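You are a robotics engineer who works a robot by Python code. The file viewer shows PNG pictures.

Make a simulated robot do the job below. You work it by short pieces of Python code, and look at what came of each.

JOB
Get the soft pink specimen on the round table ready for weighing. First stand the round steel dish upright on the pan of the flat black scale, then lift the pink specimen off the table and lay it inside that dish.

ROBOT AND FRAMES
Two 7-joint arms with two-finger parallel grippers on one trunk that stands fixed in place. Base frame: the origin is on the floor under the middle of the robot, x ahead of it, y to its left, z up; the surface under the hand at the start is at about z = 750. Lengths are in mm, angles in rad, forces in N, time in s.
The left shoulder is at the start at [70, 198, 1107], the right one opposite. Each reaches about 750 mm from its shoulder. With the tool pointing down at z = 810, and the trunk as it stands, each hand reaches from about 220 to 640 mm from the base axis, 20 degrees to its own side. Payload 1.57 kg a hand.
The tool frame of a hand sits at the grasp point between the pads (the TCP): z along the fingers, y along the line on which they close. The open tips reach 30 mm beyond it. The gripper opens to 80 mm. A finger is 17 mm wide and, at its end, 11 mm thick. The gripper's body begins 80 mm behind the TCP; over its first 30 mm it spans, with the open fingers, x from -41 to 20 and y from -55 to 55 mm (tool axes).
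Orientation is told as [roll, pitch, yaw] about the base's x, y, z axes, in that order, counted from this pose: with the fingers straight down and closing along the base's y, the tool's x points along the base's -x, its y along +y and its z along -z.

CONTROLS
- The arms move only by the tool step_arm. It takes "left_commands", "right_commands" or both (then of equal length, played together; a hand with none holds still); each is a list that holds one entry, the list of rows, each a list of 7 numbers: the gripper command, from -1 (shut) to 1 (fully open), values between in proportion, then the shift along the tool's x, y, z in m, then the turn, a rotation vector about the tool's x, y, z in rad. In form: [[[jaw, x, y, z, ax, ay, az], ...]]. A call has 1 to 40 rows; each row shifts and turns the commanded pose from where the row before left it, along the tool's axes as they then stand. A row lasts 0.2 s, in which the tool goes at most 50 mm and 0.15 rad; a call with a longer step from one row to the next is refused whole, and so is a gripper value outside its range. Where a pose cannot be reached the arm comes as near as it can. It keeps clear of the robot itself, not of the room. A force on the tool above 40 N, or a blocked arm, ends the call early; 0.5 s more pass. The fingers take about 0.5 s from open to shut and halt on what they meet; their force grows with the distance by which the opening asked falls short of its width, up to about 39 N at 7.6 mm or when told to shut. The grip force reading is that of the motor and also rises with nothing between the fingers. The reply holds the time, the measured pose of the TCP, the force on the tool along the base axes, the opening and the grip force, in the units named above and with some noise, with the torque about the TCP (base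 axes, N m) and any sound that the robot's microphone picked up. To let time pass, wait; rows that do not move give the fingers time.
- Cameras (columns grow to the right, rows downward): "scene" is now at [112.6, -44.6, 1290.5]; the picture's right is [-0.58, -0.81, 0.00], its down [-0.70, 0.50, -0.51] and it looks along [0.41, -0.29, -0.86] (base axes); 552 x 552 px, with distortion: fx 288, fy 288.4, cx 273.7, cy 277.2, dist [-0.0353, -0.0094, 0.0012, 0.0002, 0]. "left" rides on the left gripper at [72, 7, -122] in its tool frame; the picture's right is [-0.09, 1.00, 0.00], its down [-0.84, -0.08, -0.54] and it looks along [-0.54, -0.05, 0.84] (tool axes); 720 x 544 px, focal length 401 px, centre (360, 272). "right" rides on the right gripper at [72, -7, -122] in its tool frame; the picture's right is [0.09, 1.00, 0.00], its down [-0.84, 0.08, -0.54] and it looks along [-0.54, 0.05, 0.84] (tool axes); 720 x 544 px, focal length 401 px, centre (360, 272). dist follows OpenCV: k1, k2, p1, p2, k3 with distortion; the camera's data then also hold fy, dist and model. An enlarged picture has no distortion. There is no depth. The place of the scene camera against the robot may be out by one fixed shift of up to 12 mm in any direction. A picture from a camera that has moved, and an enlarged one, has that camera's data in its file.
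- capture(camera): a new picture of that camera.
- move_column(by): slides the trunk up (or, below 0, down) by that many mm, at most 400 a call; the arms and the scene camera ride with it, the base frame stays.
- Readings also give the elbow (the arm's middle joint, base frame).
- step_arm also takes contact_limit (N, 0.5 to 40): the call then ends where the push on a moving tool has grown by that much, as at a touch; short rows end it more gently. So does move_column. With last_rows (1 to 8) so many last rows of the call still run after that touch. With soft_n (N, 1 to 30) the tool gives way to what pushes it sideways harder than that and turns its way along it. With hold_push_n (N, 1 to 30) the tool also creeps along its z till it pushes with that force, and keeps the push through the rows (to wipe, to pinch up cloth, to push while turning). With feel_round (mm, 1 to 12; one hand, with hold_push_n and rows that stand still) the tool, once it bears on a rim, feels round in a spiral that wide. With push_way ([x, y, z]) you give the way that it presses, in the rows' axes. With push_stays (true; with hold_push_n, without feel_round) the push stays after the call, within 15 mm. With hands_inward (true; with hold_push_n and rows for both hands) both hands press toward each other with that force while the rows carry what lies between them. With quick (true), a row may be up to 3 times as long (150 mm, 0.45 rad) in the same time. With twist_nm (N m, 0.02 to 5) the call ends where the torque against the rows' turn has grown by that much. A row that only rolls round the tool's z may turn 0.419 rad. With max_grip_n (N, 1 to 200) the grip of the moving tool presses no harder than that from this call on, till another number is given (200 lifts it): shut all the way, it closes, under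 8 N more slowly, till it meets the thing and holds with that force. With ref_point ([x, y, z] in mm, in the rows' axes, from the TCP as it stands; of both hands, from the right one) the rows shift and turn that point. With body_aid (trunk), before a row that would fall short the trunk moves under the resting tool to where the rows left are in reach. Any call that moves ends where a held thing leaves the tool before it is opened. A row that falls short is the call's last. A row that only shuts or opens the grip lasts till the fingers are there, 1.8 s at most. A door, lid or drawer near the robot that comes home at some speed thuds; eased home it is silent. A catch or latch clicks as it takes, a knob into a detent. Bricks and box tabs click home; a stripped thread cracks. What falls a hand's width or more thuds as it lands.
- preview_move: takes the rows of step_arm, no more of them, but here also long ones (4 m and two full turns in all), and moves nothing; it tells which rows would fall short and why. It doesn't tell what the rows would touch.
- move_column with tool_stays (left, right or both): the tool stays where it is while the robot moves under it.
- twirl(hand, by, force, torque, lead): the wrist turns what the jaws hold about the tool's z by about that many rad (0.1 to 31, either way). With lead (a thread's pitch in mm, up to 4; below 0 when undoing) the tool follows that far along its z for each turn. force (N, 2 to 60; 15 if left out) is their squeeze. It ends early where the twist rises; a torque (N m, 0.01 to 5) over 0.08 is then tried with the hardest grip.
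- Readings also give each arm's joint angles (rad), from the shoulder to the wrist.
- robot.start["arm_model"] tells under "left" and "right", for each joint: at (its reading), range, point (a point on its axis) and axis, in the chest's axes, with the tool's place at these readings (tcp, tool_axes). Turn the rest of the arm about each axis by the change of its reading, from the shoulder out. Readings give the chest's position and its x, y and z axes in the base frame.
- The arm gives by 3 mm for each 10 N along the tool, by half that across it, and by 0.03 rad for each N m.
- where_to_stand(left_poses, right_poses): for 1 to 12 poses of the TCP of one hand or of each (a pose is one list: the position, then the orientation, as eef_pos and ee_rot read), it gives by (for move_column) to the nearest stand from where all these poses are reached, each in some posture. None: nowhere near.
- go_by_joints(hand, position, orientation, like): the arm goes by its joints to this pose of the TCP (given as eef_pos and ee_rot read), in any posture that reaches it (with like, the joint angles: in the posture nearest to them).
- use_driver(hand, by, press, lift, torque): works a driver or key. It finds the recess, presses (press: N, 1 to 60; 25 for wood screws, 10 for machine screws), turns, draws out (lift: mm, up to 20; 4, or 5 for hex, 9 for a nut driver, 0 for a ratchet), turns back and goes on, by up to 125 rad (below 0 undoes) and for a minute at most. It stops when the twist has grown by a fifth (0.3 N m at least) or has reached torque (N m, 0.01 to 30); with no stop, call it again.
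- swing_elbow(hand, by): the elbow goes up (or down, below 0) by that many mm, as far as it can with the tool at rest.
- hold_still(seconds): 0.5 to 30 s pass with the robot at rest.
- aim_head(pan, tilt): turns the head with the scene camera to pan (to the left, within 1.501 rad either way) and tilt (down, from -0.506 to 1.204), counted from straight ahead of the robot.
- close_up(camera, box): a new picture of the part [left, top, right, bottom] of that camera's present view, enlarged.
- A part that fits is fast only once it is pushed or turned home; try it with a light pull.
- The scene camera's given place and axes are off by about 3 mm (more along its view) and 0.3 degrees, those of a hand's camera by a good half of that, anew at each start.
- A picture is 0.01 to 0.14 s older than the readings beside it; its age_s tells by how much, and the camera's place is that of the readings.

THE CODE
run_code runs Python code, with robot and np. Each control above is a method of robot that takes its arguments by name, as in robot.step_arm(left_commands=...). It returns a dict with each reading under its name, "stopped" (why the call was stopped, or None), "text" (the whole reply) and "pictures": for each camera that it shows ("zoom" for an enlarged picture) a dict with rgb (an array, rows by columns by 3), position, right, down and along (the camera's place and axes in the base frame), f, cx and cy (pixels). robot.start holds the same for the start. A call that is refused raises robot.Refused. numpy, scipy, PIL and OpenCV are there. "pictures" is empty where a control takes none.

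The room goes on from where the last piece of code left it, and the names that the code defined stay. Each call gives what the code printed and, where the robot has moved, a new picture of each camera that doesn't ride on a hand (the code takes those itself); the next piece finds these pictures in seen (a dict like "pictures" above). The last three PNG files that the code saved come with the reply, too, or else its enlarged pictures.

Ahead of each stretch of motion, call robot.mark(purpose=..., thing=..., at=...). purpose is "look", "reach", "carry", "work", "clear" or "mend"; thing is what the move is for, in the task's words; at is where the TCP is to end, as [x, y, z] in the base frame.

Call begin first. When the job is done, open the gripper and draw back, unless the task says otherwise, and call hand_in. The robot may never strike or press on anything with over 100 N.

Request:
begin()

```text
The code runs in /workdir/runs/start0.
time: 0.0
left_eef_pos: [425.1, -53.9, 1029.8]
left_ee_rot: [0.001, 0.001, 0.0]
left_force: [0.3, 0.7, 0.4]
left_torque: [-0.01, 0.03, 0.03]
left_gripper_width: 80.2
left_gripper_force: 0.0
left_joint angles: [1.976, 0.187, -1.548, 1.592, 1.97, -1.655, 1.428]
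left_elbow: [301.1, 218.6, 1203.6]
right_eef_pos: [359.6, -404.7, 1054.0]
right_ee_rot: [0.001, 0.001, 0.003]
right_force: [0.6, 0.4, 0.0]
right_torque: [-0.05, 0.0, 0.02]
right_gripper_width: 80.2
right_gripper_force: 0.1
right_joint angles: [0.284, 1.723, 0.185, 1.976, 1.909, -1.936, 0.459]
right_elbow: [83.1, -443.8, 1153.7]
trunk travel left (down, up): [-680.0, 260.0]
chest position: [3.1, -1.8, 1106.6]
chest axes: [[1.0, 0.0002, -0.0022], [-0.0002, 1.0, 0.0015], [0.0022, -0.0015, 1.0]]
head pan, tilt: [-0.621, 1.038]
at 0 s; pictures: scene
```

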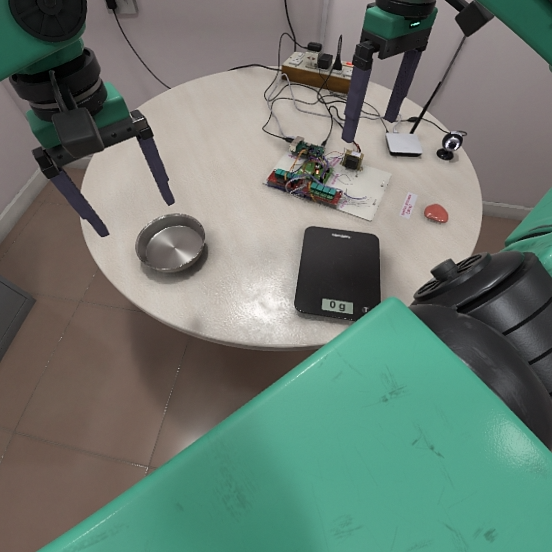

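```python
from PIL import Image
import json
def save(p,name):
    Image.fromarray(np.asarray(p['rgb']).astype(np.uint8)).save(name)
S=robot.start['pictures']['scene']
print({k:v for k,v in S.items() if k!='rgb'})
print(robot.start.keys())
print(robot.start['arm_model'])
L0=robot.capture(camera='left')['pictures']['left']; save(L0,'L0.png')
R0=robot.capture(camera='right')['pictures']['right']; save(R0,'R0.png')
Z0=robot.close_up(camera='scene',box=[90,20,510,380])['pictures']['zoom']; save(Z0,'Z0.png')
for p in (L0,R0,Z0): print({k:v for k,v in p.items() if k!='rgb'}, p['rgb'].shape)
```

```text
{'position': array([ 112.6,  -44.6, 1290.5]), 'right': array([-5.821e-01, -8.131e-01,  1.000e-04]), 'down': array([-0.7016,  0.5022, -0.5055]), 'along': array([ 0.411 , -0.2943, -0.8628]), 'f': 288.0, 'cx': 273.7, 'cy': 277.2, 'fy': 288.4, 'dist': array([-0.0353, -0.0094,  0.0012,  0.0002,  0.    ]), 'model': 'radial', 'age_s': 0.051}
dict_keys(['stopped', 'text', 'time', 'left_eef_pos', 'left_ee_rot', 'left_force', 'left_torque', 'left_gripper_width', 'left_gripper_force', 'left_joint angles', 'left_elbow', 'right_eef_pos', 'right_ee_rot', 'right_force', 'right_torque', 'right_gripper_width', 'right_gripper_force', 'right_joint angles', 'right_elbow', 'trunk travel left (down, up)', 'chest position', 'chest axes', 'head pan, tilt', 'pictures', 'arm_model'])
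{'left': {'at': [1.97589, 0.18623, -1.54846, 1.59226, 1.97117, -1.65527, 1.42838], 'range': [[-1.15192, 2.96706], [-0.40143, 2.56563], [-2.56563, 2.56563], [0.03491, 2.51327], [-2.86234, 2.86234], [-2.00713, 2.00713], [-3.00197, 3.00197]], 'point': [[67.5, 135.2, 0.3], [67.5, 200.0, 0.2], [135.2, 213.9, 29.3], [297.4, 219.1, 100.0], [335.5, 133.7, 118.8], [419.8, -49.3, 135.9], [420.0, -49.5, 80.9]], 'axis': [[0.0, -1.0, 0.0015], [-0.3962, 0.0014, 0.9182], [-0.9023, -0.1857, -0.3891], [0.3999, -0.0234, -0.9162], [-0.1416, 0.9861, -0.087], [-0.9898, -0.1424, -0.003], [-0.0034, 0.0021, 1.0]], 'slides': [False, False, False, False, False, False, False], 'tcp': [420.5, -49.8, -74.1], 'tool_axes': [[-1.0, -0.0004, -0.0034], [-0.0004, 1.0, -0.0021], [0.0034, -0.0021, -1.0]]}, 'right': {'at': [0.28414, 1.72264, 0.1857, 1.97624, 1.90904, -1.93505, 0.45885], 'range': [[-1.15192, 2.96706], [-0.40143, 2.56563], [-2.56563, 2.56563], [0.03491, 2.51327], [-2.86234, 2.86234], [-2.00713, 2.00713], [-3.00197, 3.00197]], 'point': [[67.5, -131.9, 0.7], [67.5, -196.7, 0.8], [64.3, -270.8, 11.7], [81.6, -442.8, 50.0], [166.6, -429.8, 91.4], [354.1, -400.5, 161.0], [354.3, -400.7, 106.0]], 'axis': [[0.0, -1.0, 0.0015], [-0.9593, -0.0004, -0.2825], [-0.0428, -0.9883, 0.1466], [-0.4516, 0.15, 0.8795], [0.8358, 0.4161, 0.3582], [0.4444, -0.8958, 0.0036], [0.0035, -0.0023, -1.0]], 'slides': [False, False, False, False, False, False, False], 'tcp': [354.9, -401.0, -49.0], 'tool_axes': [[-1.0, -0.0017, -0.0035], [-0.0017, 1.0, -0.0023], [0.0035, -0.0023, -1.0]]}}
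{'position': array([ 352.4,  -46.4, 1152.3]), 'right': array([9.040e-02, 9.959e-01, 3.000e-04]), 'down': array([ 0.8383, -0.0761,  0.5399]), 'along': array([ 0.5378, -0.0485, -0.8417]), 'f': 401.4, 'cx': 360.0, 'cy': 272.0, 'age_s': 0.049} (544, 720, 3)
{'position': array([ 287.5, -412. , 1177. ]), 'right': array([-0.0957,  0.9954,  0.0013]), 'down': array([0.8362, 0.0796, 0.5426]), 'along': array([ 0.5401,  0.053 , -0.84  ]), 'f': 401.4, 'cx': 360.0, 'cy': 272.0, 'age_s': 0.033} (544, 720, 3)
{'position': array([ 112.6,  -44.6, 1290.5]), 'right': array([-5.821e-01, -8.131e-01,  1.000e-04]), 'down': array([-0.7016,  0.5022, -0.5055]), 'along': array([ 0.411 , -0.2943, -0.8628]), 'f': 346.4, 'cx': 237.6, 'cy': 383.3, 'age_s': 0.051} (552, 552, 3)
at 0 s; pictures: L0.png, R0.png, Z0.png
```

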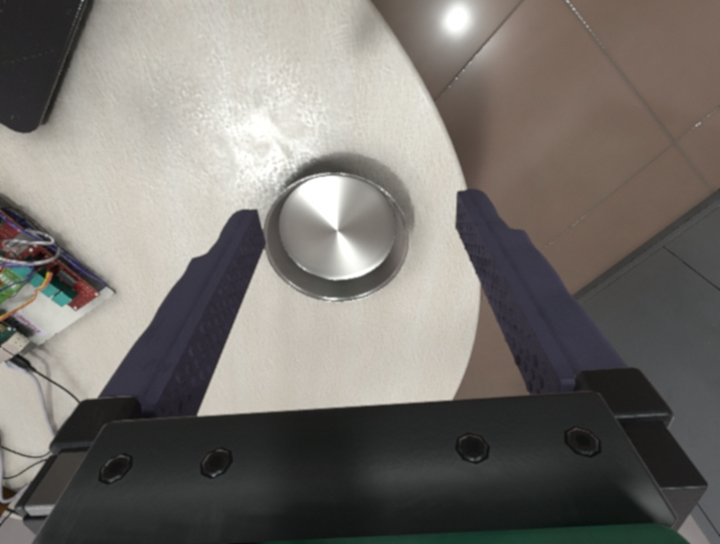

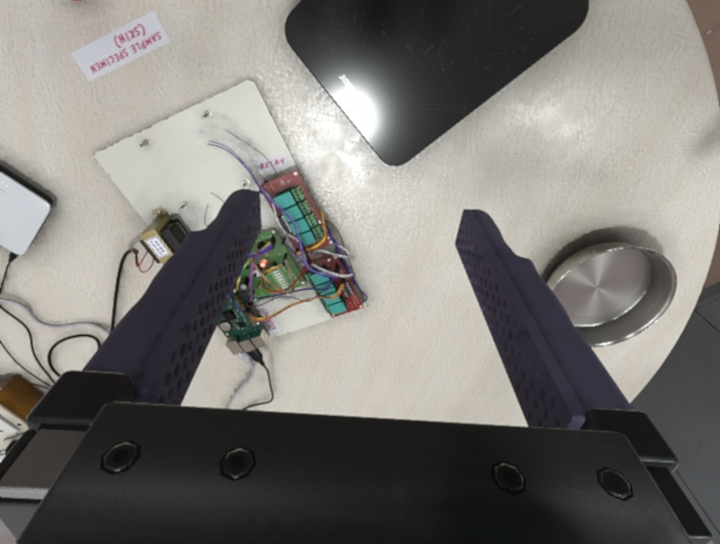

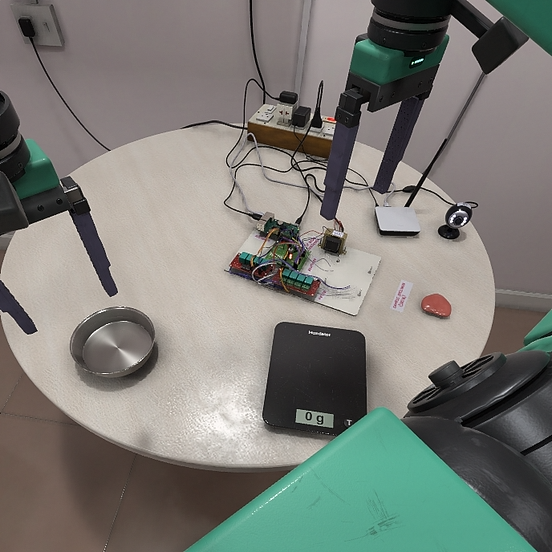

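```python
Zd=robot.close_up(camera='scene',box=[122,195,222,295])['pictures']['zoom']; save(Zd,'Zd.png')
Zs=robot.close_up(camera='scene',box=[280,215,400,335])['pictures']['zoom']; save(Zs,'Zs.png')
Zp=robot.close_up(camera='scene',box=[390,168,482,260])['pictures']['zoom']; save(Zp,'Zp.png')
for p in (Zd,Zs,Zp): print({k:v for k,v in p.items() if k!='rgb'}, p['rgb'].shape)
```

```text
{'position': array([ 112.6,  -44.6, 1290.5]), 'right': array([-5.821e-01, -8.131e-01,  1.000e-04]), 'down': array([-0.7016,  0.5022, -0.5055]), 'along': array([ 0.411 , -0.2943, -0.8628]), 'f': 1554.1, 'cx': 831.0, 'cy': 452.9, 'age_s': 0.051} (552, 552, 3)
{'position': array([ 112.6,  -44.6, 1290.5]), 'right': array([-5.821e-01, -8.131e-01,  1.000e-04]), 'down': array([-0.7016,  0.5022, -0.5055]), 'along': array([ 0.411 , -0.2943, -0.8628]), 'f': 1312.5, 'cx': -28.8, 'cy': 286.5, 'age_s': 0.051} (552, 552, 3)
{'position': array([ 112.6,  -44.6, 1290.5]), 'right': array([-5.821e-01, -8.131e-01,  1.000e-04]), 'down': array([-0.7016,  0.5022, -0.5055]), 'along': array([ 0.411 , -0.2943, -0.8628]), 'f': 1626.6, 'cx': -661.2, 'cy': 643.2, 'age_s': 0.051} (552, 552, 3)
at 0 s; pictures: Zd.png, Zs.png, Zp.png
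```

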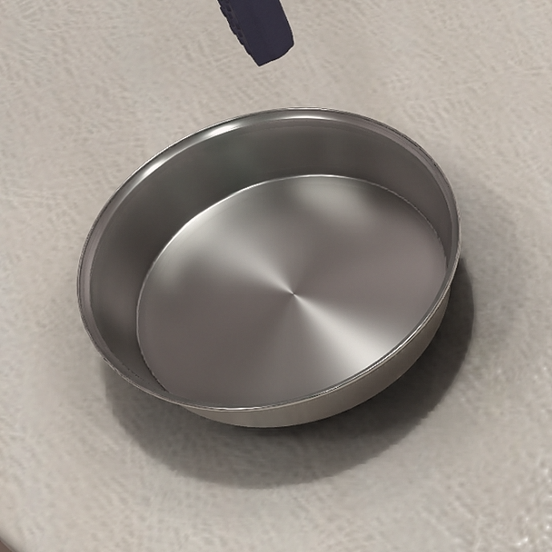

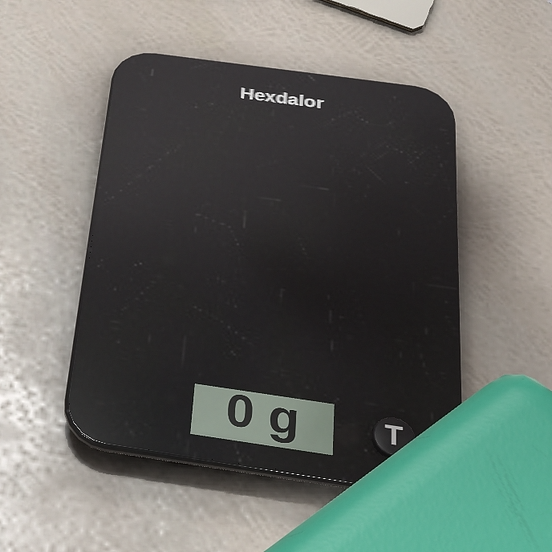

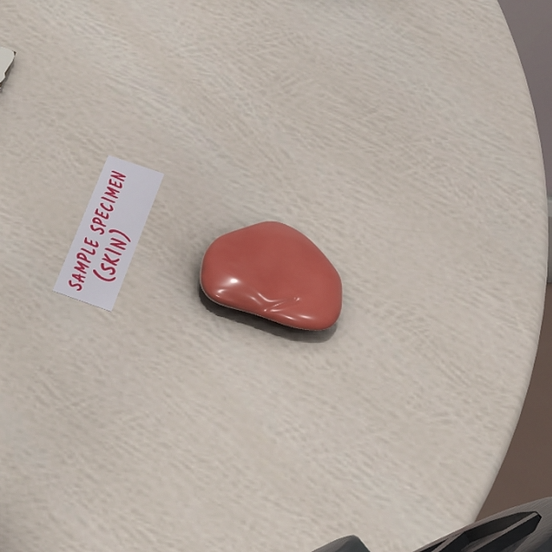

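```python
Ld=robot.close_up(camera='left',box=[230,150,450,316])['pictures']['zoom']; save(Ld,'Ld.png')
Rd=robot.close_up(camera='right',box=[510,210,710,361])['pictures']['zoom']; save(Rd,'Rd.png')
Rs=robot.close_up(camera='right',box=[270,0,610,257])['pictures']['zoom']; save(Rs,'Rs.png')
for p in (Ld,Rd,Rs): print({k:v for k,v in p.items() if k!='rgb'}, p['rgb'].shape)
```

```text
{'position': array([ 352.4,  -46.4, 1152.3]), 'right': array([9.040e-02, 9.959e-01, 3.000e-04]), 'down': array([ 0.8383, -0.0761,  0.5399]), 'along': array([ 0.5378, -0.0485, -0.8417]), 'f': 1313.7, 'cx': 425.5, 'cy': 399.6, 'age_s': 0.049} (544, 720, 3)
{'position': array([ 287.5, -412. , 1177. ]), 'right': array([-0.0957,  0.9954,  0.0013]), 'down': array([0.8362, 0.0796, 0.5426]), 'along': array([ 0.5401,  0.053 , -0.84  ]), 'f': 1445.1, 'cx': -540.0, 'cy': 223.4, 'age_s': 0.033} (544, 720, 3)
{'position': array([ 287.5, -412. , 1177. ]), 'right': array([-0.0957,  0.9954,  0.0013]), 'down': array([0.8362, 0.0796, 0.5426]), 'along': array([ 0.5401,  0.053 , -0.84  ]), 'f': 849.7, 'cx': 190.7, 'cy': 575.8, 'age_s': 0.033} (544, 720, 3)
at 0 s; pictures: Ld.png, Rd.png, Rs.png
```

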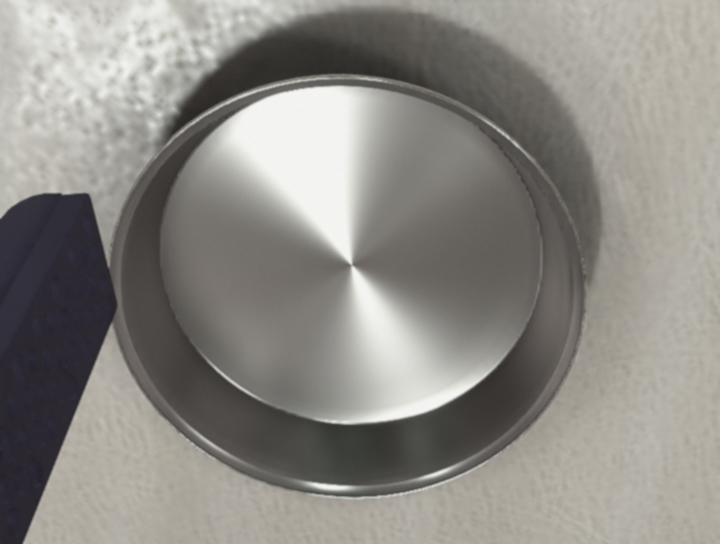

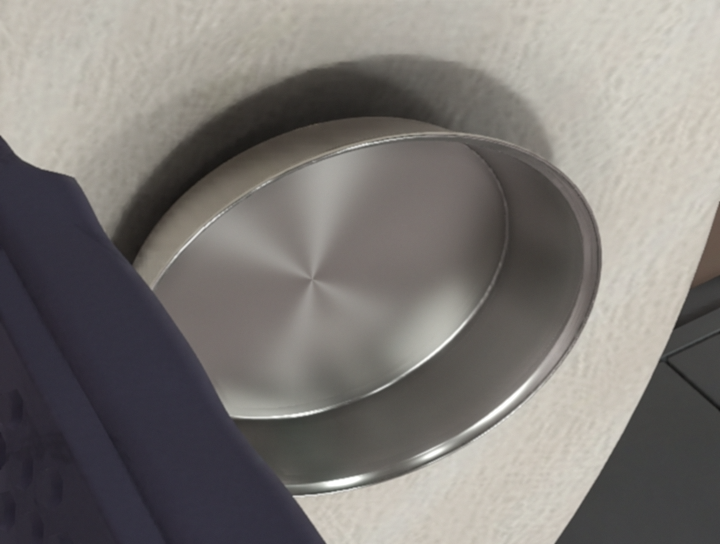

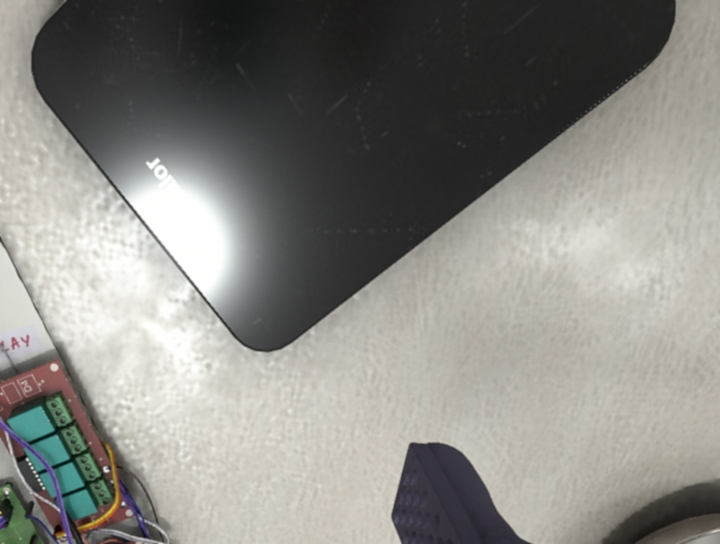

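```python
import cv2
from scipy.optimize import least_squares
def ray(p,u,v):
    if 'dist' in p and p.get('dist') is not None:
        K=np.array([[p['f'],0,p['cx']],[0,p.get('fy',p['f']),p['cy']],[0,0,1]])
        x,y=cv2.undistortPoints(np.array([[[u,v]]],float),K,np.array(p['dist']))[0,0]
    else:
        x=(u-p['cx'])/p['f']; y=(v-p['cy'])/p['f']
    d=np.array(p['along'])+x*np.array(p['right'])+y*np.array(p['down'])
    return np.array(p['position'],float), d/np.linalg.norm(d)
def onz(p,u,v,z):
    o,d=ray(p,u,v); return o+d*(z-o[2])/d[2]
def tri(*obs):
    A=np.zeros((3,3));b=np.zeros(3); rs=[ray(*o) for o in obs]
    for o,d in rs:
        M=np.eye(3)-np.outer(d,d);A+=M;b+=M@o
    X=np.linalg.solve(A,b)
    return X,[np.linalg.norm(np.cross(X-o,d)) for o,d in rs]
def proj(p,X):
    X=np.atleast_2d(X)-np.array(p['position'])
    z=X@np.array(p['along']); x=X@np.array(p['right'])/z; y=X@np.array(p['down'])/z
    if 'dist' in p and p.get('dist') is not None:
        k1,k2,p1,p2,k3=p['dist']; r2=x*x+y*y; s=1+k1*r2+k2*r2*r2+k3*r2**3
        x,y=x*s+2*p1*x*y+p2*(r2+2*x*x), y*s+p1*(r2+2*y*y)+2*p2*x*y
    return np.c_[p['cx']+p['f']*x,p['cy']+p.get('fy',p['f'])*y]
np.set_printoptions(precision=2,suppress=True)
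print('dish floor', tri((Zd,294.5,293.5),(Ld,352,265),(Rd,312,279)))
print(tri((Ld,352,265),(Rd,312,279)))
rimZ=[(78,285),(300,107),(461,235),(225,411),(100,215),(160,152),(390,126),(440,175),(420,325),(350,381),(120,373),(440,296)]
rimL=[(340,74),(587,285),(355,497),(110,265),(200,115),(500,125),(520,430),(180,430)]
rimR=[(430,132),(601,250),(300,494),(250,190),(560,168),(520,405),(420,465)]
def res(q):
    r=[]
    for p,pts in ((Zd,rimZ),(Ld,rimL),(Rd,rimR)):
        for u,v in pts:
            X=onz(p,u,v,q[2]); r.append(np.hypot(X[0]-q[0],X[1]-q[1])-q[3])
    return r
o=least_squares(res,[550,-80,780,70]); print(o.x,np.round(o.fun,1))
for z in (750,753):
    P=np.array([onz(Ld,u,v,z) for u,v in [(160,250),(541,245),(350,424),(350,86)]]); print(P)
# label corners
print('label',tri((Zp,108,154),(R0,170,41)),tri((Zp,53,290),(R0,170,41)),tri((Zp,108,154),(R0,89,82)),tri((Zp,164,174),(R0,71,53)),tri((Zp,111,310),(R0,154,11)))
print('r',tri((Zs,322,103),(Rs,152,162)))
```

```text
dish floor (array([547.46, -87.78, 767.58]), [np.float64(4.890793662699472), np.float64(3.063703200988864), np.float64(2.247064384734839)])
(array([546.45, -88.22, 764.63]), [np.float64(0.8444762721115202), np.float64(0.8444762721118649)])
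[547.92 -87.29 797.12  73.74] [ 4.5  6.3 -2.4 -1.7  6.   7.4  3.2 -1.8 -5.7 -4.8  1.  -5.3  4.  -0.5
 -5.3  0.6  3.6  3.2 -5.8 -3.5  3.9 -1.  -3.5  4.7  1.6 -3.7 -4.9]
[[ 541.28 -153.79  750.  ]
 [ 551.1   -25.06  750.  ]
 [ 617.56  -98.23  750.  ]
 [ 490.21  -82.7   750.  ]]
[[ 539.87 -152.99  753.  ]
 [ 549.62  -25.22  753.  ]
 [ 615.58  -97.84  753.  ]
 [ 489.18  -82.43  753.  ]]
label (array([ 316.06, -534.36,  871.59]), [np.float64(1.1002811703299167), np.float64(1.1002811703300766)]) (array([ 326.36, -577.37,  763.88]), [np.float64(1.7597191109374484), np.float64(1.7597191109374404)]) (array([ 366.7 , -656.39,  767.24]), [np.float64(1.4217684799204418), np.float64(1.4217684799202395)]) (array([ 343.31, -665.38,  768.55]), [np.float64(1.0957369235947396), np.float64(1.09573692359491)]) (array([ 304.22, -587.14,  765.31]), [np.float64(1.1887139343681048), np.float64(1.188713934368075)])
r (array([ 339.33, -422.28,  777.42]), [np.float64(2.369876346367238), np.float64(2.369876346367339)])
at 0 s; pictures: none, as the robot has not moved
```

```python
def sh(p,s):
    q=dict(p); q['position']=np.array(p['position'])+s; return q
def res(q):
    r=[]
    for p,pts in ((Ld,rimL),(Rd,rimR)):
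        for u,v in pts:
            X=onz(p,u,v,q[2]); r.append(np.hypot(X[0]-q[0],X[1]-q[1])-q[3])
    return r
o=least_squares(res,[550,-80,780,70]); print(o.x,np.round(o.fun,1))
for z in (780,790,800):
  for p,pts in ((Zd,rimZ),(Ld,rimL),(Rd,rimR)):
    o=least_squares(lambda q:[np.hypot(*(onz(p,u,v,z)[:2]-q[:2]))-q[2] for u,v in pts],[550,-80,70]); print(z,o.x,np.round(o.fun,1))
Zl=robot.close_up(camera='scene',box=[70,140,190,260])['pictures']['zoom']
Zr=robot.close_up(camera='scene',box=[320,60,420,160])['pictures']['zoom']
def drawpts(p,P,name):
    im=np.ascontiguousarray(p['rgb'].astype(np.uint8).copy())
    for u,v in proj(p,P): cv2.circle(im,(int(round(u)),int(round(v))),2,(255,255,0),-1)
    Image.fromarray(im).save(name)
for p,t,n in ((Zl,robot.start['left_eef_pos'],'a.png'),(Zr,robot.start['right_eef_pos'],'b.png')):
    P=[np.array(t)+[x,y,-30] for x in (-8.5,8.5) for y in (-51,-40,40,51)]
    drawpts(p,np.array(P),n)
Lb=robot.close_up(camera='left',box=[0,0,240,360])['pictures']['zoom']; save(Lb,'Lb.png')
```

```text
[544.74 -87.82 795.12  73.51] [ 0.5  0.3 -0.4 -0.4  0.3  0.9 -2.  -0.9 -0.4 -0.9  1.9  0.7 -0.8  0.6
  0.6]
780 [569.43 -87.32  77.41] [-0.4  0.9  0.7  1.1 -0.8  0.   0.7 -1.3 -0.6  0.2  0.  -0.7]
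780 [551.94 -89.41  76.32] [-0.2  0.4  0.8 -0.2 -0.1  0.4 -1.2  0.1]
780 [556.18 -76.05  77.16] [-0.  -0.1  0.1  0.   0.   0.4 -0.4]
790 [560.48 -86.48  75.89] [-0.4  0.9  0.7  1.1 -0.7  0.   0.7 -1.3 -0.6  0.2  0.  -0.7]
790 [546.58 -88.26  74.27] [-0.2  0.4  0.8 -0.2 -0.1  0.4 -1.2  0.1]
790 [549.41 -84.52  75.21] [-0.  -0.1  0.1  0.   0.   0.4 -0.4]
800 [551.53 -85.65  74.38] [-0.4  0.8  0.7  1.1 -0.7  0.   0.7 -1.2 -0.5  0.2  0.  -0.6]
800 [541.22 -87.1   72.22] [-0.2  0.4  0.8 -0.2 -0.1  0.4 -1.2  0.1]
800 [542.65 -92.98  73.27] [-0.  -0.1  0.1  0.   0.   0.4 -0.4]
at 0 s; pictures: a.png, b.png, Lb.png
```

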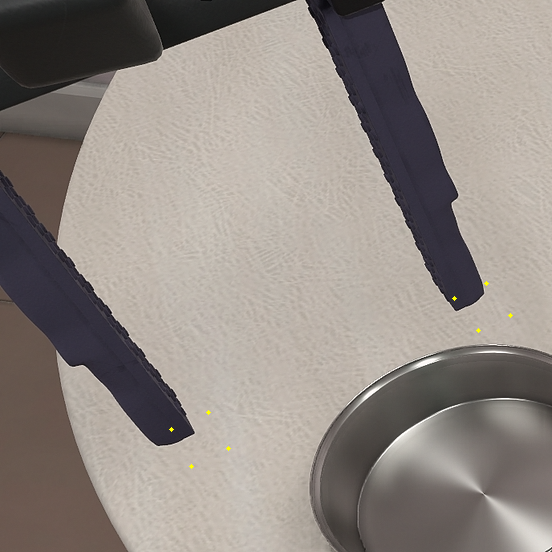

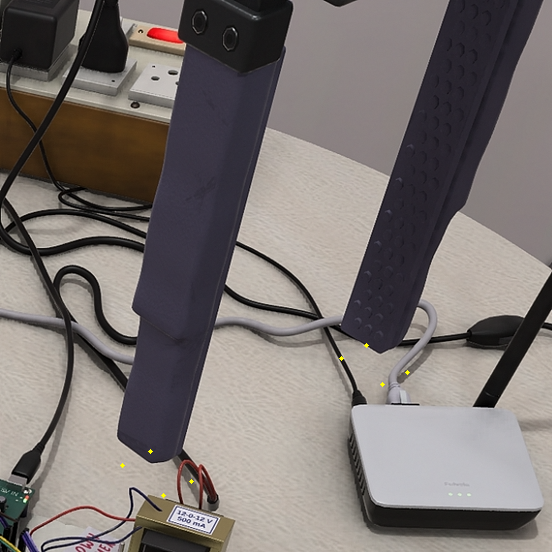

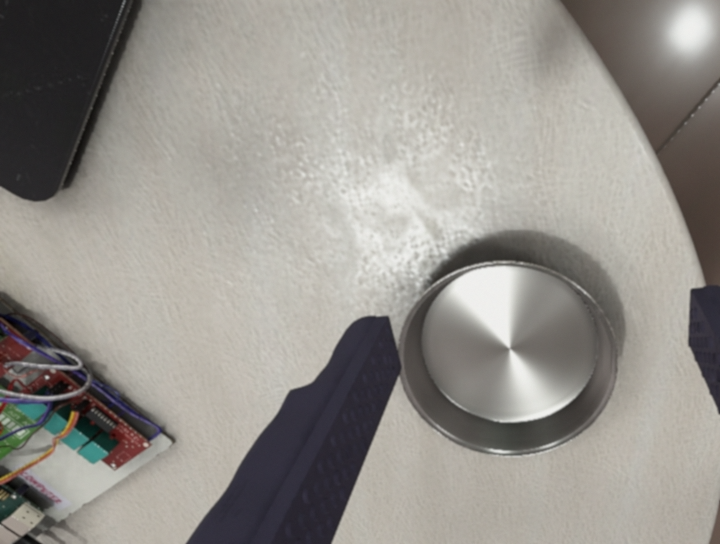

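```python
Zb=robot.close_up(camera='scene',box=[320,140,430,250])['pictures']['zoom']; save(Zb,'Zb.png')
Rb=robot.close_up(camera='right',box=[50,0,320,204])['pictures']['zoom']; save(Rb,'Rb.png')
Lf=robot.close_up(camera='left',box=[200,110,520,352])['pictures']['zoom']
t=robot.start['left_eef_pos']
drawpts(Lf,np.array([np.array(t)+[x,y,-30] for x in (-8.5,8.5) for y in (-51,-40,40,51)]),'Lf.png')
```

```text
at 0 s; pictures: Zb.png, Rb.png, Lf.png
```

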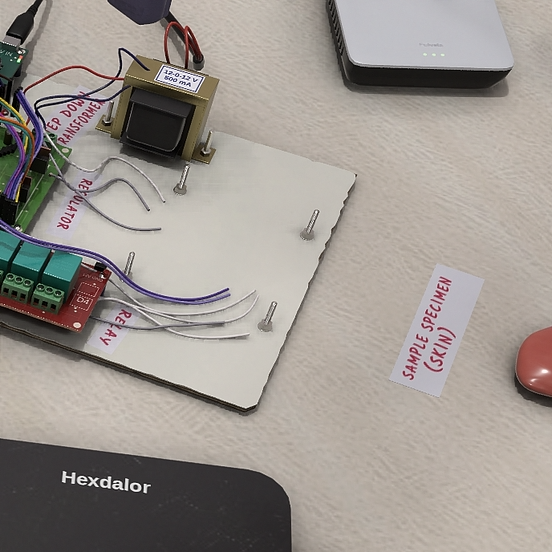

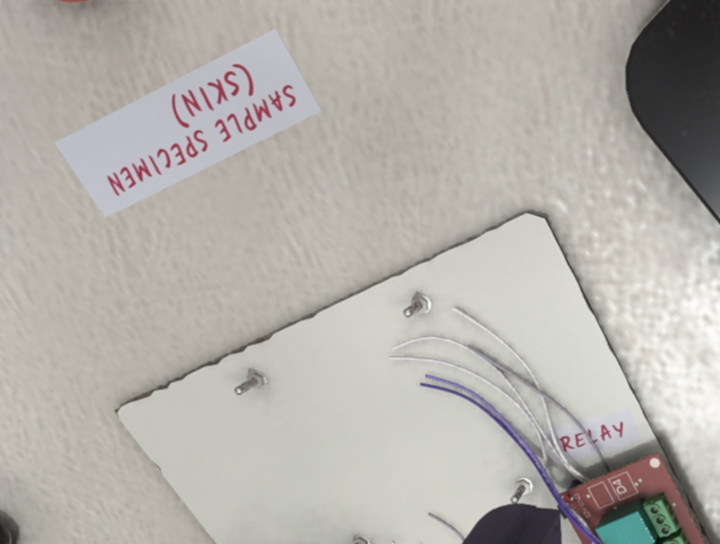

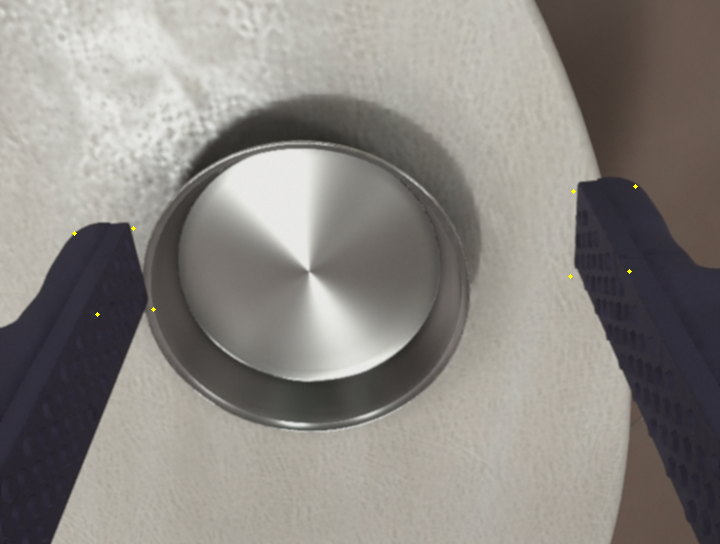

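```python
from scipy.spatial.transform import Rotation as Rot
def adj(p,c):
    q=dict(p); R=Rot.from_rotvec(c[3:6]).as_matrix()
    q['position']=np.array(p['position'])+c[:3]
    for k in ('right','down','along'): q[k]=R@np.array(p[k])
    return q
# (cam index, picture,u,v)
pts=[
 [(0,Zd,294.5,293.5),(1,Ld,352,265),(2,Rd,312,279)],
 [(0,Zp,53,290),(2,Rb,320,112)],
 [(0,Zp,108,154),(2,Rb,105,217)],
 [(0,Zp,164,174),(2,Rb,55,143)],
 [(0,Zp,111,310),(2,Rb,277,29)],
 [(0,Zb,77,325),(2,Rb,655,463)],
 [(0,Zb,248,336),(2,Rb,455,308)],
 [(0,Zb,356,174),(2,Rb,117,411)],
 [(0,Zb,229,290),(2,Rb,421,384)],
]
tl=np.array(robot.start['left_eef_pos']); tr=np.array(robot.start['right_eef_pos'])
known=[(Zl,193,434,tl+[-7.5,40.5,-29]),(Zl,456,310,tl+[-7.5,-40.5,-29]),(Zr,341,330,tr+[7.5,-40.5,-29]),(Zr,378,352,tr+[-7.5,-40.5,-29])]
X0=[tri(*[o[1:] for o in ob])[0] for ob in pts]
def res(q):
    C=q[:18].reshape(3,6); rim=q[18:22]; zt=q[22]; X=q[23:].reshape(-1,3); r=[]
    r+=list(C[0,:3]/7)+list(C[0,3:]/0.004)
    for i in (1,2): r+=list(C[i,:3]/1.5)+list(C[i,3:]/0.003)
    for ob,x in zip(pts,X):
        for i,p,u,v in ob: r+=list((proj(adj(p,C[i]),x)[0]-[u,v])/1.5)
    for p,u,v,x in known: r+=list((proj(adj(p,C[0]),x)[0]-[u,v])/5)
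    for i,p,ps in ((0,Zd,rimZ),(1,Ld,rimL),(2,Rd,rimR)):
        for u,v in ps:
            Y=onz(adj(p,C[i]),u,v,rim[2]); r.append((np.hypot(Y[0]-rim[0],Y[1]-rim[1])-rim[3])/0.8)
    r+=list((X[1:5,2]-zt)/0.3); r.append((X[0,2]-zt-1.5)/1.0)
    return np.array(r)
o=least_squares(res,np.r_[np.zeros(18),545,-88,795,73.5,760,np.ravel(X0)],x_scale='jac')
C=o.x[:18].reshape(3,6); print(C[:,:3],np.degrees(C[:,3:])); print('rim',o.x[18:22],'table',o.x[22]); print(o.x[23:].reshape(-1,3)); print(np.round(o.fun,1))
cov=np.linalg.inv(o.jac.T@o.jac); print(np.sqrt(np.diag(cov))[18:23])
```

```text
[[-1.62 -4.43 -5.97]
 [ 0.46 -0.58  0.85]
 [ 0.28  0.82 -1.93]] [[-0.    0.27  0.14]
 [-0.03 -0.07 -0.02]
 [-0.03  0.08 -0.19]]
rim [546.74 -88.98 792.77  74.05] table 759.9032971657074
[[ 547.65  -89.22  762.59]
 [ 324.65 -578.46  759.8 ]
 [ 364.97 -659.61  759.91]
 [ 342.56 -670.39  759.9 ]
 [ 302.21 -588.91  759.89]
 [ 431.7  -463.8   773.96]
 [ 383.85 -538.74  762.25]
 [ 433.44 -670.46  764.73]
 [ 413.08 -554.51  761.47]]
[-0.2 -0.6 -0.9 -0.   1.2  0.6  0.3 -0.4  0.6 -0.2 -0.4 -0.1  0.2  0.5
 -1.3 -0.2  0.4 -1.1 -1.2 -0.3  0.  -0.5 -0.9 -0.6  0.2 -1.5  0.6 -0.6
  0.4  0.3  0.1  0.4 -0.4 -0.2 -0.1 -0.3 -0.4 -0.3 -0.1 -0.3  0.5  0.3
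  0.1  0.4  0.1  0.1  0.   0.1  0.7  0.4  0.2  0.4 -0.  -0.  -0.  -0.
  0.3 -1.2 -0.3 -0.5 -0.2  0.8 -0.2  1.1 -0.2  1.2  0.9  1.2 -0.7  0.2
  1.1 -1.3 -0.9 -0.1  0.2 -1.  -0.1  0.5  0.7 -0.5 -0.1  0.6 -1.7 -0.2
  0.1 -0.2  0.2  0.3  0.1  0.3 -0.6 -0.3  0.  -0.  -0.   1.2]
[2.08 0.97 2.5  0.48 2.69]
at 0 s; pictures: none, as the robot has not moved
```

```python
A=lambda p,i: adj(p,C[i])
def circ(p,ps,z):
    o=least_squares(lambda q:[np.hypot(*(onz(p,u,v,z)[:2]-q[:2]))-q[2] for u,v in ps],list(onz(p,*np.mean(ps,0),z)[:2])+[60]); return o.x,np.round(o.fun,1)
print('floor',circ(A(Ld,1),[(160,250),(541,245),(350,424),(350,86),(240,391),(480,380)],762))
print('floor',circ(A(Zd,0),[(137,320),(200,211),(325,175),(420,212),(447,262),(160,383)],762))
th=np.linspace(0,2*np.pi,60,endpoint=False)
ring=lambda c,r,z: np.c_[c[0]+r*np.cos(th),c[1]+r*np.sin(th),np.full(len(th),z)]
dc=np.array([547,-89.])
drawpts(A(Zd,0),np.r_[ring(dc,74,792.8),ring(dc,70,790),ring(dc,63.5,760)],'a.png')
# ortho pictures
def ortho(p,z,x0,x1,y0,y1,s):
    xs=np.arange(x1,x0,-1/s); ys=np.arange(y1,y0,-1/s)
    XX,YY=np.meshgrid(xs,ys,indexing='ij')
    uv=proj(p,np.c_[XX.ravel(),YY.ravel(),np.full(XX.size,z)]).astype(np.float32)
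    return cv2.remap(p['rgb'].astype(np.uint8),uv[:,0].reshape(XX.shape),uv[:,1].reshape(XX.shape),cv2.INTER_LINEAR)
print('r',tri((A(Zs,0),322,103),(A(Rs,2),152,162)))
for z in (772,776,780):
    print(z)
    for n,p,ps in (('Z',A(Zs,0),[(110,80),(65,400),(150,53),(425,87),(456,120),(462,390),(100,447),(345,482)]),('R',A(Rs,2),[(300,340),(640,66),(235,336),(45,100)]),('L',A(Lb,1),[(63,182),(130,0),(0,188)])):
        print(n,[tuple(np.round(onz(p,u,v,z)[:2]).tolist()) for u,v in ps])
ims=[ortho(p,776,130,450,-540,-220,1.5) for p in (A(Zs,0),A(R0,2),A(L0,1))]
Image.fromarray(np.hstack(ims)).save('b.png')
Image.fromarray(ortho(A(Zp,0),768,200,380,-760,-580,4)).save('c.png')
```

```text
floor (array([549.24, -89.98,  62.8 ]), array([ 0.1,  0.8, -0.2, -0.5,  0.3, -0.5]))
floor (array([548.06, -89.49,  63.3 ]), array([-0.4,  0.5, -0.3, -0.1,  0.2,  0.1]))
r (array([ 337.02, -422.89,  773.78]), [np.float64(0.06158973977172057), np.float64(0.061589739771601405)])
772
Z [(409.0, -348.0), (283.0, -223.0), (411.0, -375.0), (316.0, -473.0), (292.0, -470.0), (188.0, -366.0), (257.0, -222.0), (186.0, -295.0)]
R [(408.0, -347.0), (284.0, -227.0), (409.0, -378.0), (318.0, -469.0)]
L [(408.0, -342.0), (324.0, -261.0), (408.0, -382.0)]
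776
Z [(407.0, -346.0), (282.0, -222.0), (409.0, -373.0), (314.0, -470.0), (291.0, -467.0), (187.0, -363.0), (256.0, -220.0), (185.0, -293.0)]
R [(407.0, -348.0), (284.0, -229.0), (408.0, -379.0), (318.0, -468.0)]
L [(407.0, -339.0), (325.0, -258.0), (407.0, -379.0)]
780
Z [(405.0, -343.0), (281.0, -220.0), (407.0, -370.0), (312.0, -466.0), (289.0, -464.0), (186.0, -361.0), (255.0, -219.0), (185.0, -291.0)]
R [(405.0, -348.0), (284.0, -231.0), (406.0, -379.0), (318.0, -468.0)]
L [(407.0, -336.0), (325.0, -256.0), (406.0, -375.0)]
at 0 s; pictures: a.png, b.png, c.png
```

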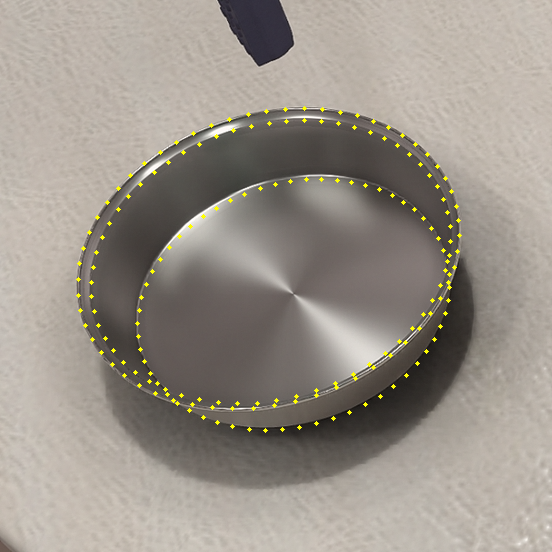

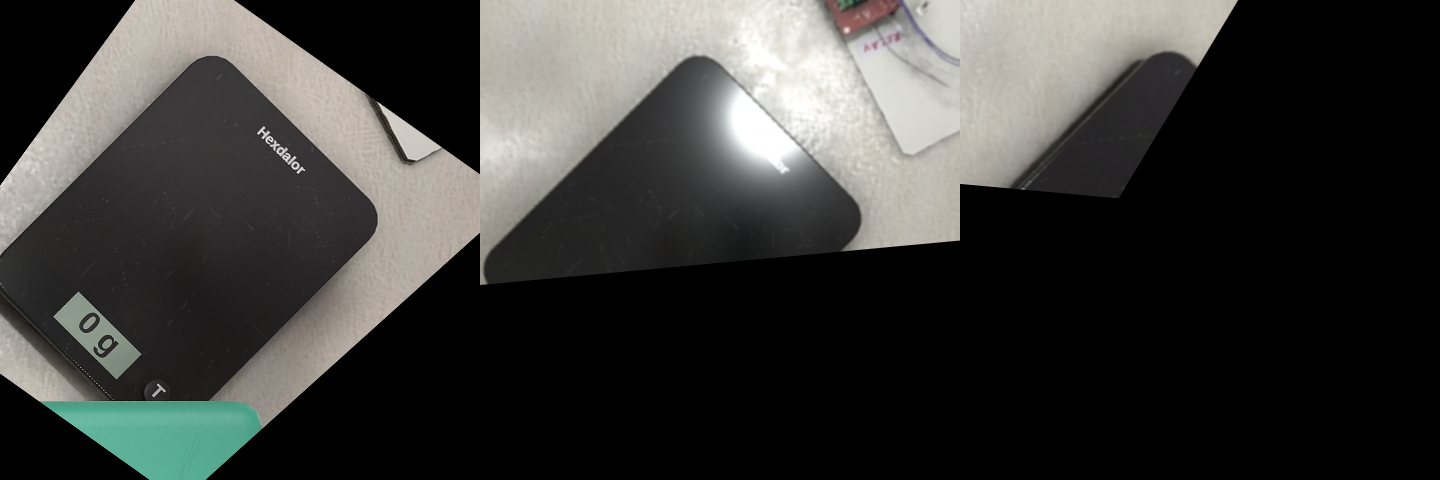

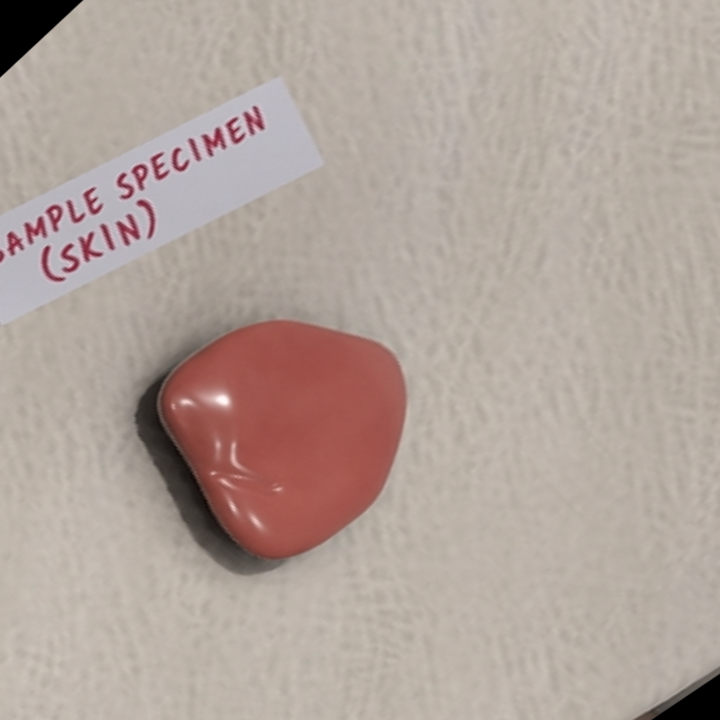

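```python
R_DOWN=np.diag([-1.,1.,-1.])
def Rof(rpy): return Rot.from_euler('xyz',rpy).as_matrix()@R_DOWN
def rpyof(R): return Rot.from_matrix(R@R_DOWN.T).as_euler('xyz')
state=dict(robot.start)
def pose(h,r=None):
    r=r or state; return np.array(r[h+'_eef_pos'],float),Rof(r[h+'_ee_rot'])
def rows_from(p0,R0_,path):
    rows=[];p,R=p0,R0_
    for q,Q,j in path:
        rows.append([float(j)]+list(map(float,R.T@(q-p)/1000))+list(map(float,Rot.from_matrix(R.T@Q).as_rotvec()))); p,R=q,Q
    return rows
jaw=lambda w: w/40-1
def slerp(Ra,Rb,t): return Ra@Rot.from_rotvec(t*Rot.from_matrix(Ra.T@Rb).as_rotvec()).as_matrix()
def bez(P,t):
    P=[np.array(x,float) for x in P]
    while len(P)>1: P=[(1-t)*a+t*b for a,b in zip(P,P[1:])]
    return P[0]
sm=lambda t: (lambda s:s*s*(3-2*s))(float(np.clip(t,0,1)))
def curve(P,Ra,Rb,ja,jb,n,rot=(0,1),jw=(0,1),ease=0.7):
    ts=np.linspace(0,1,300); X=np.array([bez(P,t) for t in ts]); s=np.r_[0,np.cumsum(np.linalg.norm(np.diff(X,axis=0),axis=1))]; s/=max(s[-1],1e-9)
    out=[]
    for i in range(1,n+1):
        t=i/n; e=ease*sm(t)+(1-ease)*t
        out.append((bez(P,np.interp(e,s,ts)),slerp(Ra,Rb,sm((t-rot[0])/(rot[1]-rot[0]))),ja+(jb-ja)*float(np.clip((t-jw[0])/(jw[1]-jw[0]),0,1))))
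    return out
def show(r,h):
    state.update(r)
    print('t',r['time'],'stopped',r['stopped'],{k:r[h+'_'+k] for k in ('eef_pos','force','torque','gripper_width','gripper_force','elbow')},np.round(r[h+'_ee_rot'],3).tolist())
    for l in r['text'].splitlines():
        if not l.startswith(('left_','right_','time','chest a','head')): print('  ',l)
Rg=Rof([-np.radians(16),0,0]); print(Rg)
tip=np.array([547,-89+65.8,770.]); G=tip-30*Rg[:,2]; pre=G-65*Rg[:,2]; print(G,pre)
sc=np.array([296,-355.])
Gs=G+np.r_[sc-dc,14]
p0,Rl=pose('left')
path1=curve([p0,p0+[70,40,-50],pre-70*Rg[:,2],pre],Rl,Rg,1,jaw(36),10,rot=(0,.9),jw=(0,.8))
full=path1+[(G,Rg,0),(G+[0,0,60],Rg,0)]+curve([G+[0,0,60],Gs+[0,0,40]],Rg,Rg,0,0,14)+[(Gs,Rg,0)]
r=robot.preview_move(left_commands=[rows_from(p0,Rl,full)]); print(r['text'])
a=robot.close_up(camera='scene',box=[180,225,225,270])['pictures']['zoom']
b=robot.close_up(camera='right',box=[535,230,655,320])['pictures']['zoom']
```

```text
[[-1.    0.    0.  ]
 [ 0.    0.96 -0.28]
 [ 0.   -0.28 -0.96]]
[547.   -14.93 798.84] [547.     2.99 861.32]
left hand would fall short: row 27 (row 27: the arm would meet the robot's body; short by 30.0 mm and 0.0 rad; no clear posture reaches the last pose from here; it does with the tool turned by [-0.262, 0.0, 0.0] rad about the base axes; with body_aid the robot looks for a place from which the rows are in reach)
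at 0 s; pictures: scene, 018_zoom.png, 019_zoom.png
```

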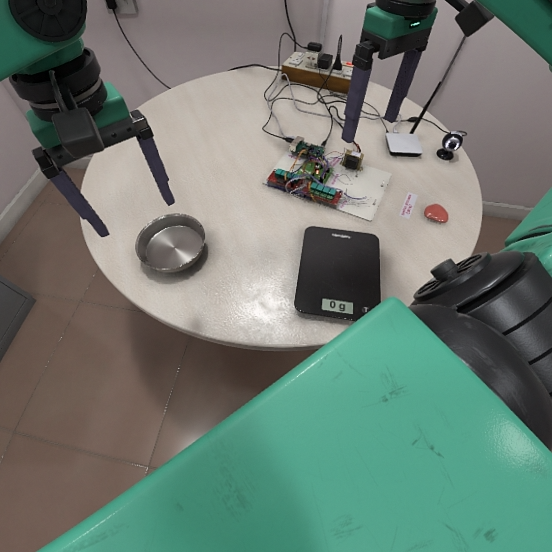

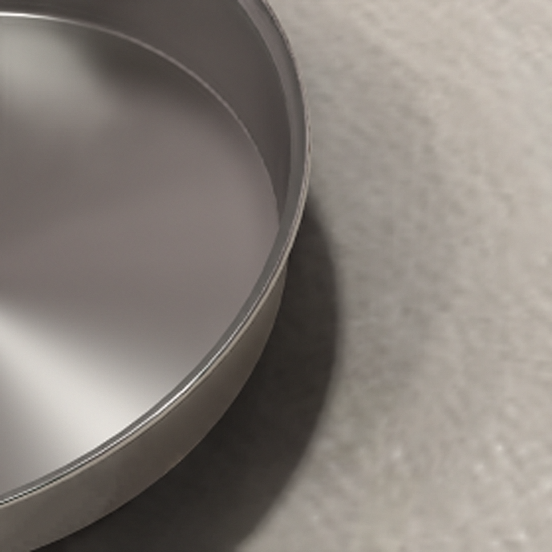

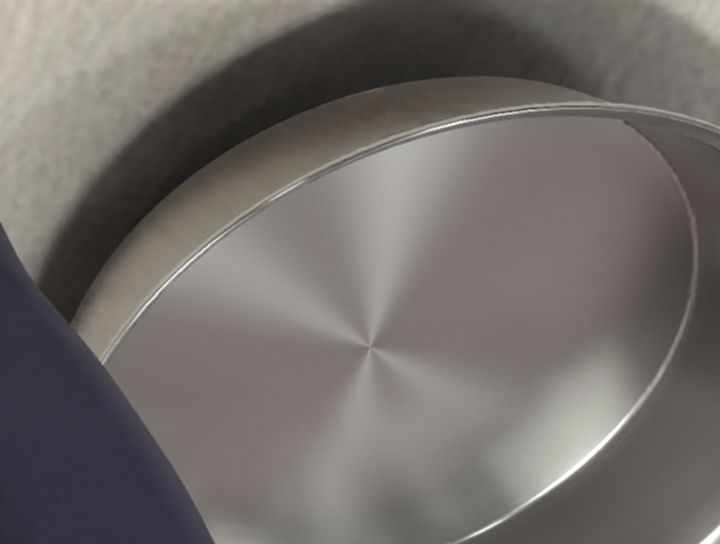

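```python
def rimpose(c,az,zbase,side=+1,tilt=16):
    # side +1: tool y points outward; -1: inward
    a=np.radians(az); e=np.array([np.cos(a),np.sin(a),0])
    R=Rof([-side*np.radians(tilt),0,a-side*np.pi/2])
    tip=np.r_[c,zbase+10]+65.8*e
    return tip-30*R[:,2],R
def dishplan(h,az0,az1,side):
    p0,Ra=pose(h); G,Rg=rimpose(dc,az0,760,side); Gs,Rs_=rimpose(sc,az1,774,side); pre=G-65*Rg[:,2]
    f=curve([p0,pre-90*Rg[:,2],pre],Ra,Rg,1,jaw(36),12)+[(G,Rg,0)]+curve([G,G+[0,0,70],Gs+[0,0,60],Gs],Rg,Rs_,0,0,18)
    return robot.preview_move(**{h+'_commands':[rows_from(p0,Ra,f)]})['text']
for az1 in (30,45,60,75,105,120): print('L',az1,dishplan('left',90,az1,1))
for az0,az1 in ((-90,-90),(-120,-120),(-120,-90),(-140,-90)): print('R',az0,az1,dishplan('right',az0,az1,-1))
for az1 in (60,75,90,105):
    P=[rimpose(dc,90,760),rimpose(sc,az1,774),rimpose(sc,az1,830)]
    print(az1,robot.where_to_stand(left_poses=[list(map(float,np.r_[p,rpyof(R)])) for p,R in P])['text'])
```

```text
L 30 left hand would fall short: row 25, 26, 27, 28, 29, 30, 31 (row 25: joint 2 at its end (1 is at the shoulder); short by 28.0 mm and 0.087 rad; no clear posture reaches the last pose from here; it does with the tool turned by [-0.436, -0.244, 0.14] rad about the base axes; with body_aid the robot looks for a place from which the rows are in reach)
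L 45 left hand would fall short: row 26, 27, 28, 29, 30, 31 (row 26: the arm would meet the robot's body; short by 11.0 mm and 0.017 rad; no clear posture reaches the last pose from here; it does with the tool turned by [-0.349, -0.349, 0.14] rad about the base axes; with body_aid the robot looks for a place from which the rows are in reach)
L 60 left hand would fall short: row 28, 29, 30, 31 (row 28: joint 2 at its end (1 is at the shoulder); short by 16.0 mm and 0.017 rad; no clear posture reaches the last pose from here; it does with the tool turned by [-0.244, -0.07, 0.052] rad about the base axes; with body_aid the robot looks for a place from which the rows are in reach)
L 75 left hand would fall short: row 29, 30, 31 (row 29: the arm would meet the robot's body; short by 3.0 mm and 0.0 rad; no clear posture reaches the last pose from here; it does with the tool turned by [-0.244, 0.07, 0.0] rad about the base axes; with body_aid the robot looks for a place from which the rows are in reach)
L 105 left hand would fall short: row 30, 31 (row 30: the arm would meet the robot's body; short by 14.0 mm and 0.0 rad; no clear posture reaches the last pose from here; it does with the tool turned by [-0.244, -0.07, 0.0] rad about the base axes; with body_aid the robot looks for a place from which the rows are in reach)
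L 120 left hand would fall short: row 29, 30, 31 (row 29: the arm would meet the robot's body; short by 19.0 mm and 0.017 rad; no clear posture reaches the last pose from here; it does with the tool turned by [-0.454, -0.262, 0.0] rad about the base axes; with body_aid the robot looks for a place from which the rows are in reach)
R -90 -90 right hand would fall short: row 12, 13, 14, 15, 16 (row 12: joint 1, 2 at its end (1 is at the shoulder); short by 4.0 mm and 0.0 rad; another posture of the arm reaches the last pose; with body_aid the robot looks for a place from which the rows are in reach)
R -120 -120 every row is in reach
R -120 -90 every row is in reach
R -140 -90 every row is in reach
60 by: None
75 by: None
90 by: None
105 by: None
at 0 s; pictures: scene
```

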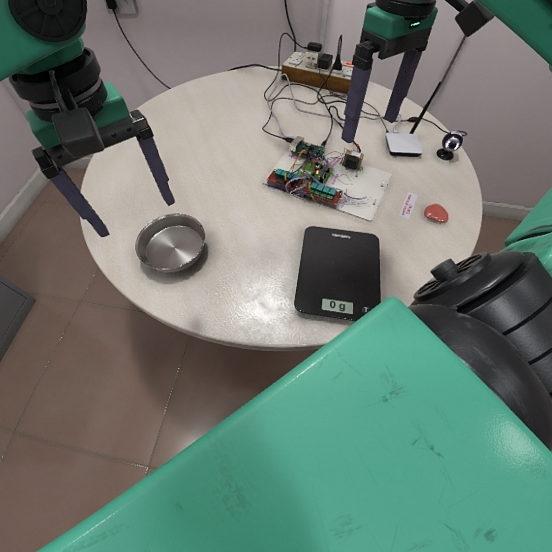

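```python
def approach(az):
    p0,Ra=pose('right'); G,Rg=rimpose(dc,az,762,-1); pre=G-60*Rg[:,2]
    return curve([p0,p0+[70,90,-40],pre-70*Rg[:,2],pre],Ra,Rg,1,jaw(28),11,rot=(0,.9),jw=(0,.8)),G,Rg,pre
LP=np.array([[425+x,-54+y,z] for x in (-10,10) for y in (-62,0) for z in range(1000,1250,10)]+[[352+x,-46-25,1152+z] for x in (-25,25) for z in (-25,25)])
for az in (-100,-105,-110,-115,-120):
    f,G,Rg,pre=approach(az); Gs,_=rimpose(sc,az,776,-1)
    g=f+[(G,Rg,0)]+curve([G,G+[0,0,70],Gs+[0,0,60],Gs],Rg,Rg,0,0,18)
    dcam=min(np.linalg.norm(LP-(p+R@[72,-7,-122]),axis=1).min() for p,R,_ in g)
    dw=min(np.linalg.norm(LP-(p+R@[0,0,-z]),axis=1).min() for p,R,_ in g for z in range(80,260,10))
    print(az,round(dcam),round(dw),robot.preview_move(right_commands=[rows_from(*pose('right'),g)])['text'])
```

```text
-100 95 131 right hand would fall short: row 12, 13 (row 12: joint 1, 2 at its end (1 is at the shoulder); short by 27.0 mm and 0.0 rad; another posture of the arm reaches the last pose; with body_aid the robot looks for a place from which the rows are in reach)
-105 85 123 right hand would fall short: row 12, 13 (row 12: joint 1, 2 at its end (1 is at the shoulder); short by 13.0 mm and 0.0 rad; another posture of the arm reaches the last pose; with body_aid the robot looks for a place from which the rows are in reach)
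-110 76 115 every row is in reach
-115 67 106 every row is in reach
-120 57 97 every row is in reach
at 0 s; pictures: scene
```

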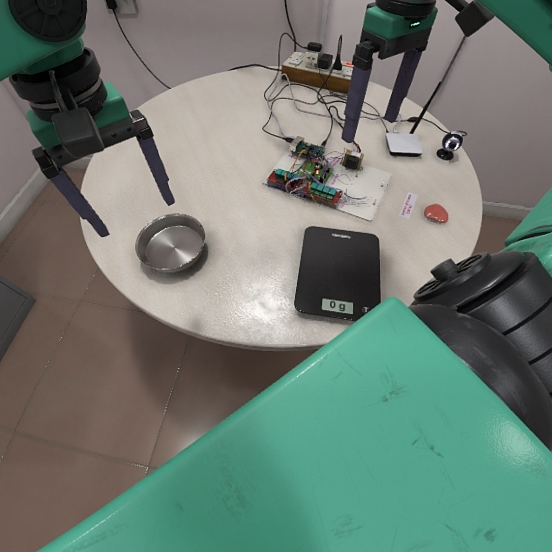

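```python
AZ=-117
f,G,Rg,pre=approach(AZ)
robot.mark(purpose='reach',thing='round steel dish',at=G.tolist())
r=robot.step_arm(right_commands=[rows_from(*pose('right'),f)]); show(r,'right'); print(pre,rpyof(Rg).tolist(),r['right_joint angles'],r['left_eef_pos'])
cmd=(f[-1][0],f[-1][1])
R1=robot.capture(camera='right')['pictures']['right']
drawpts(A(R1,2),np.r_[ring(dc,74,792.8),[[547.6,-89.2,762]]],'a.png'); save(R1,'R1.png')
L1=robot.capture(camera='left')['pictures']['left']; save(L1,'L1.png')
```

```text
t 3.5 stopped None {'eef_pos': [504.5, -169.6, 859.9], 'force': [0.2, 0.4, 0.0], 'torque': [-0.02, -0.02, 0.0], 'gripper_width': 27.8, 'gripper_force': 0.1, 'elbow': [250.6, -345.2, 1208.9]} [0.277, -0.003, -0.473]
   right joints allow a turn about the tool's z of: [1.745, -4.189]
   trunk travel left (down, up): [-680.0, 260.0]
   chest position: [4.0, -0.4, 1106.6]
[ 505.87 -169.73  858.51] [0.27925268031909267, 0.0, -0.47123889803846897] [-0.948, 2.454, 0.656, 1.848, 2.058, -0.752, 1.237] [425.1, -53.9, 1030.0]
at 3 s; pictures: scene, a.png, R1.png, L1.png
```

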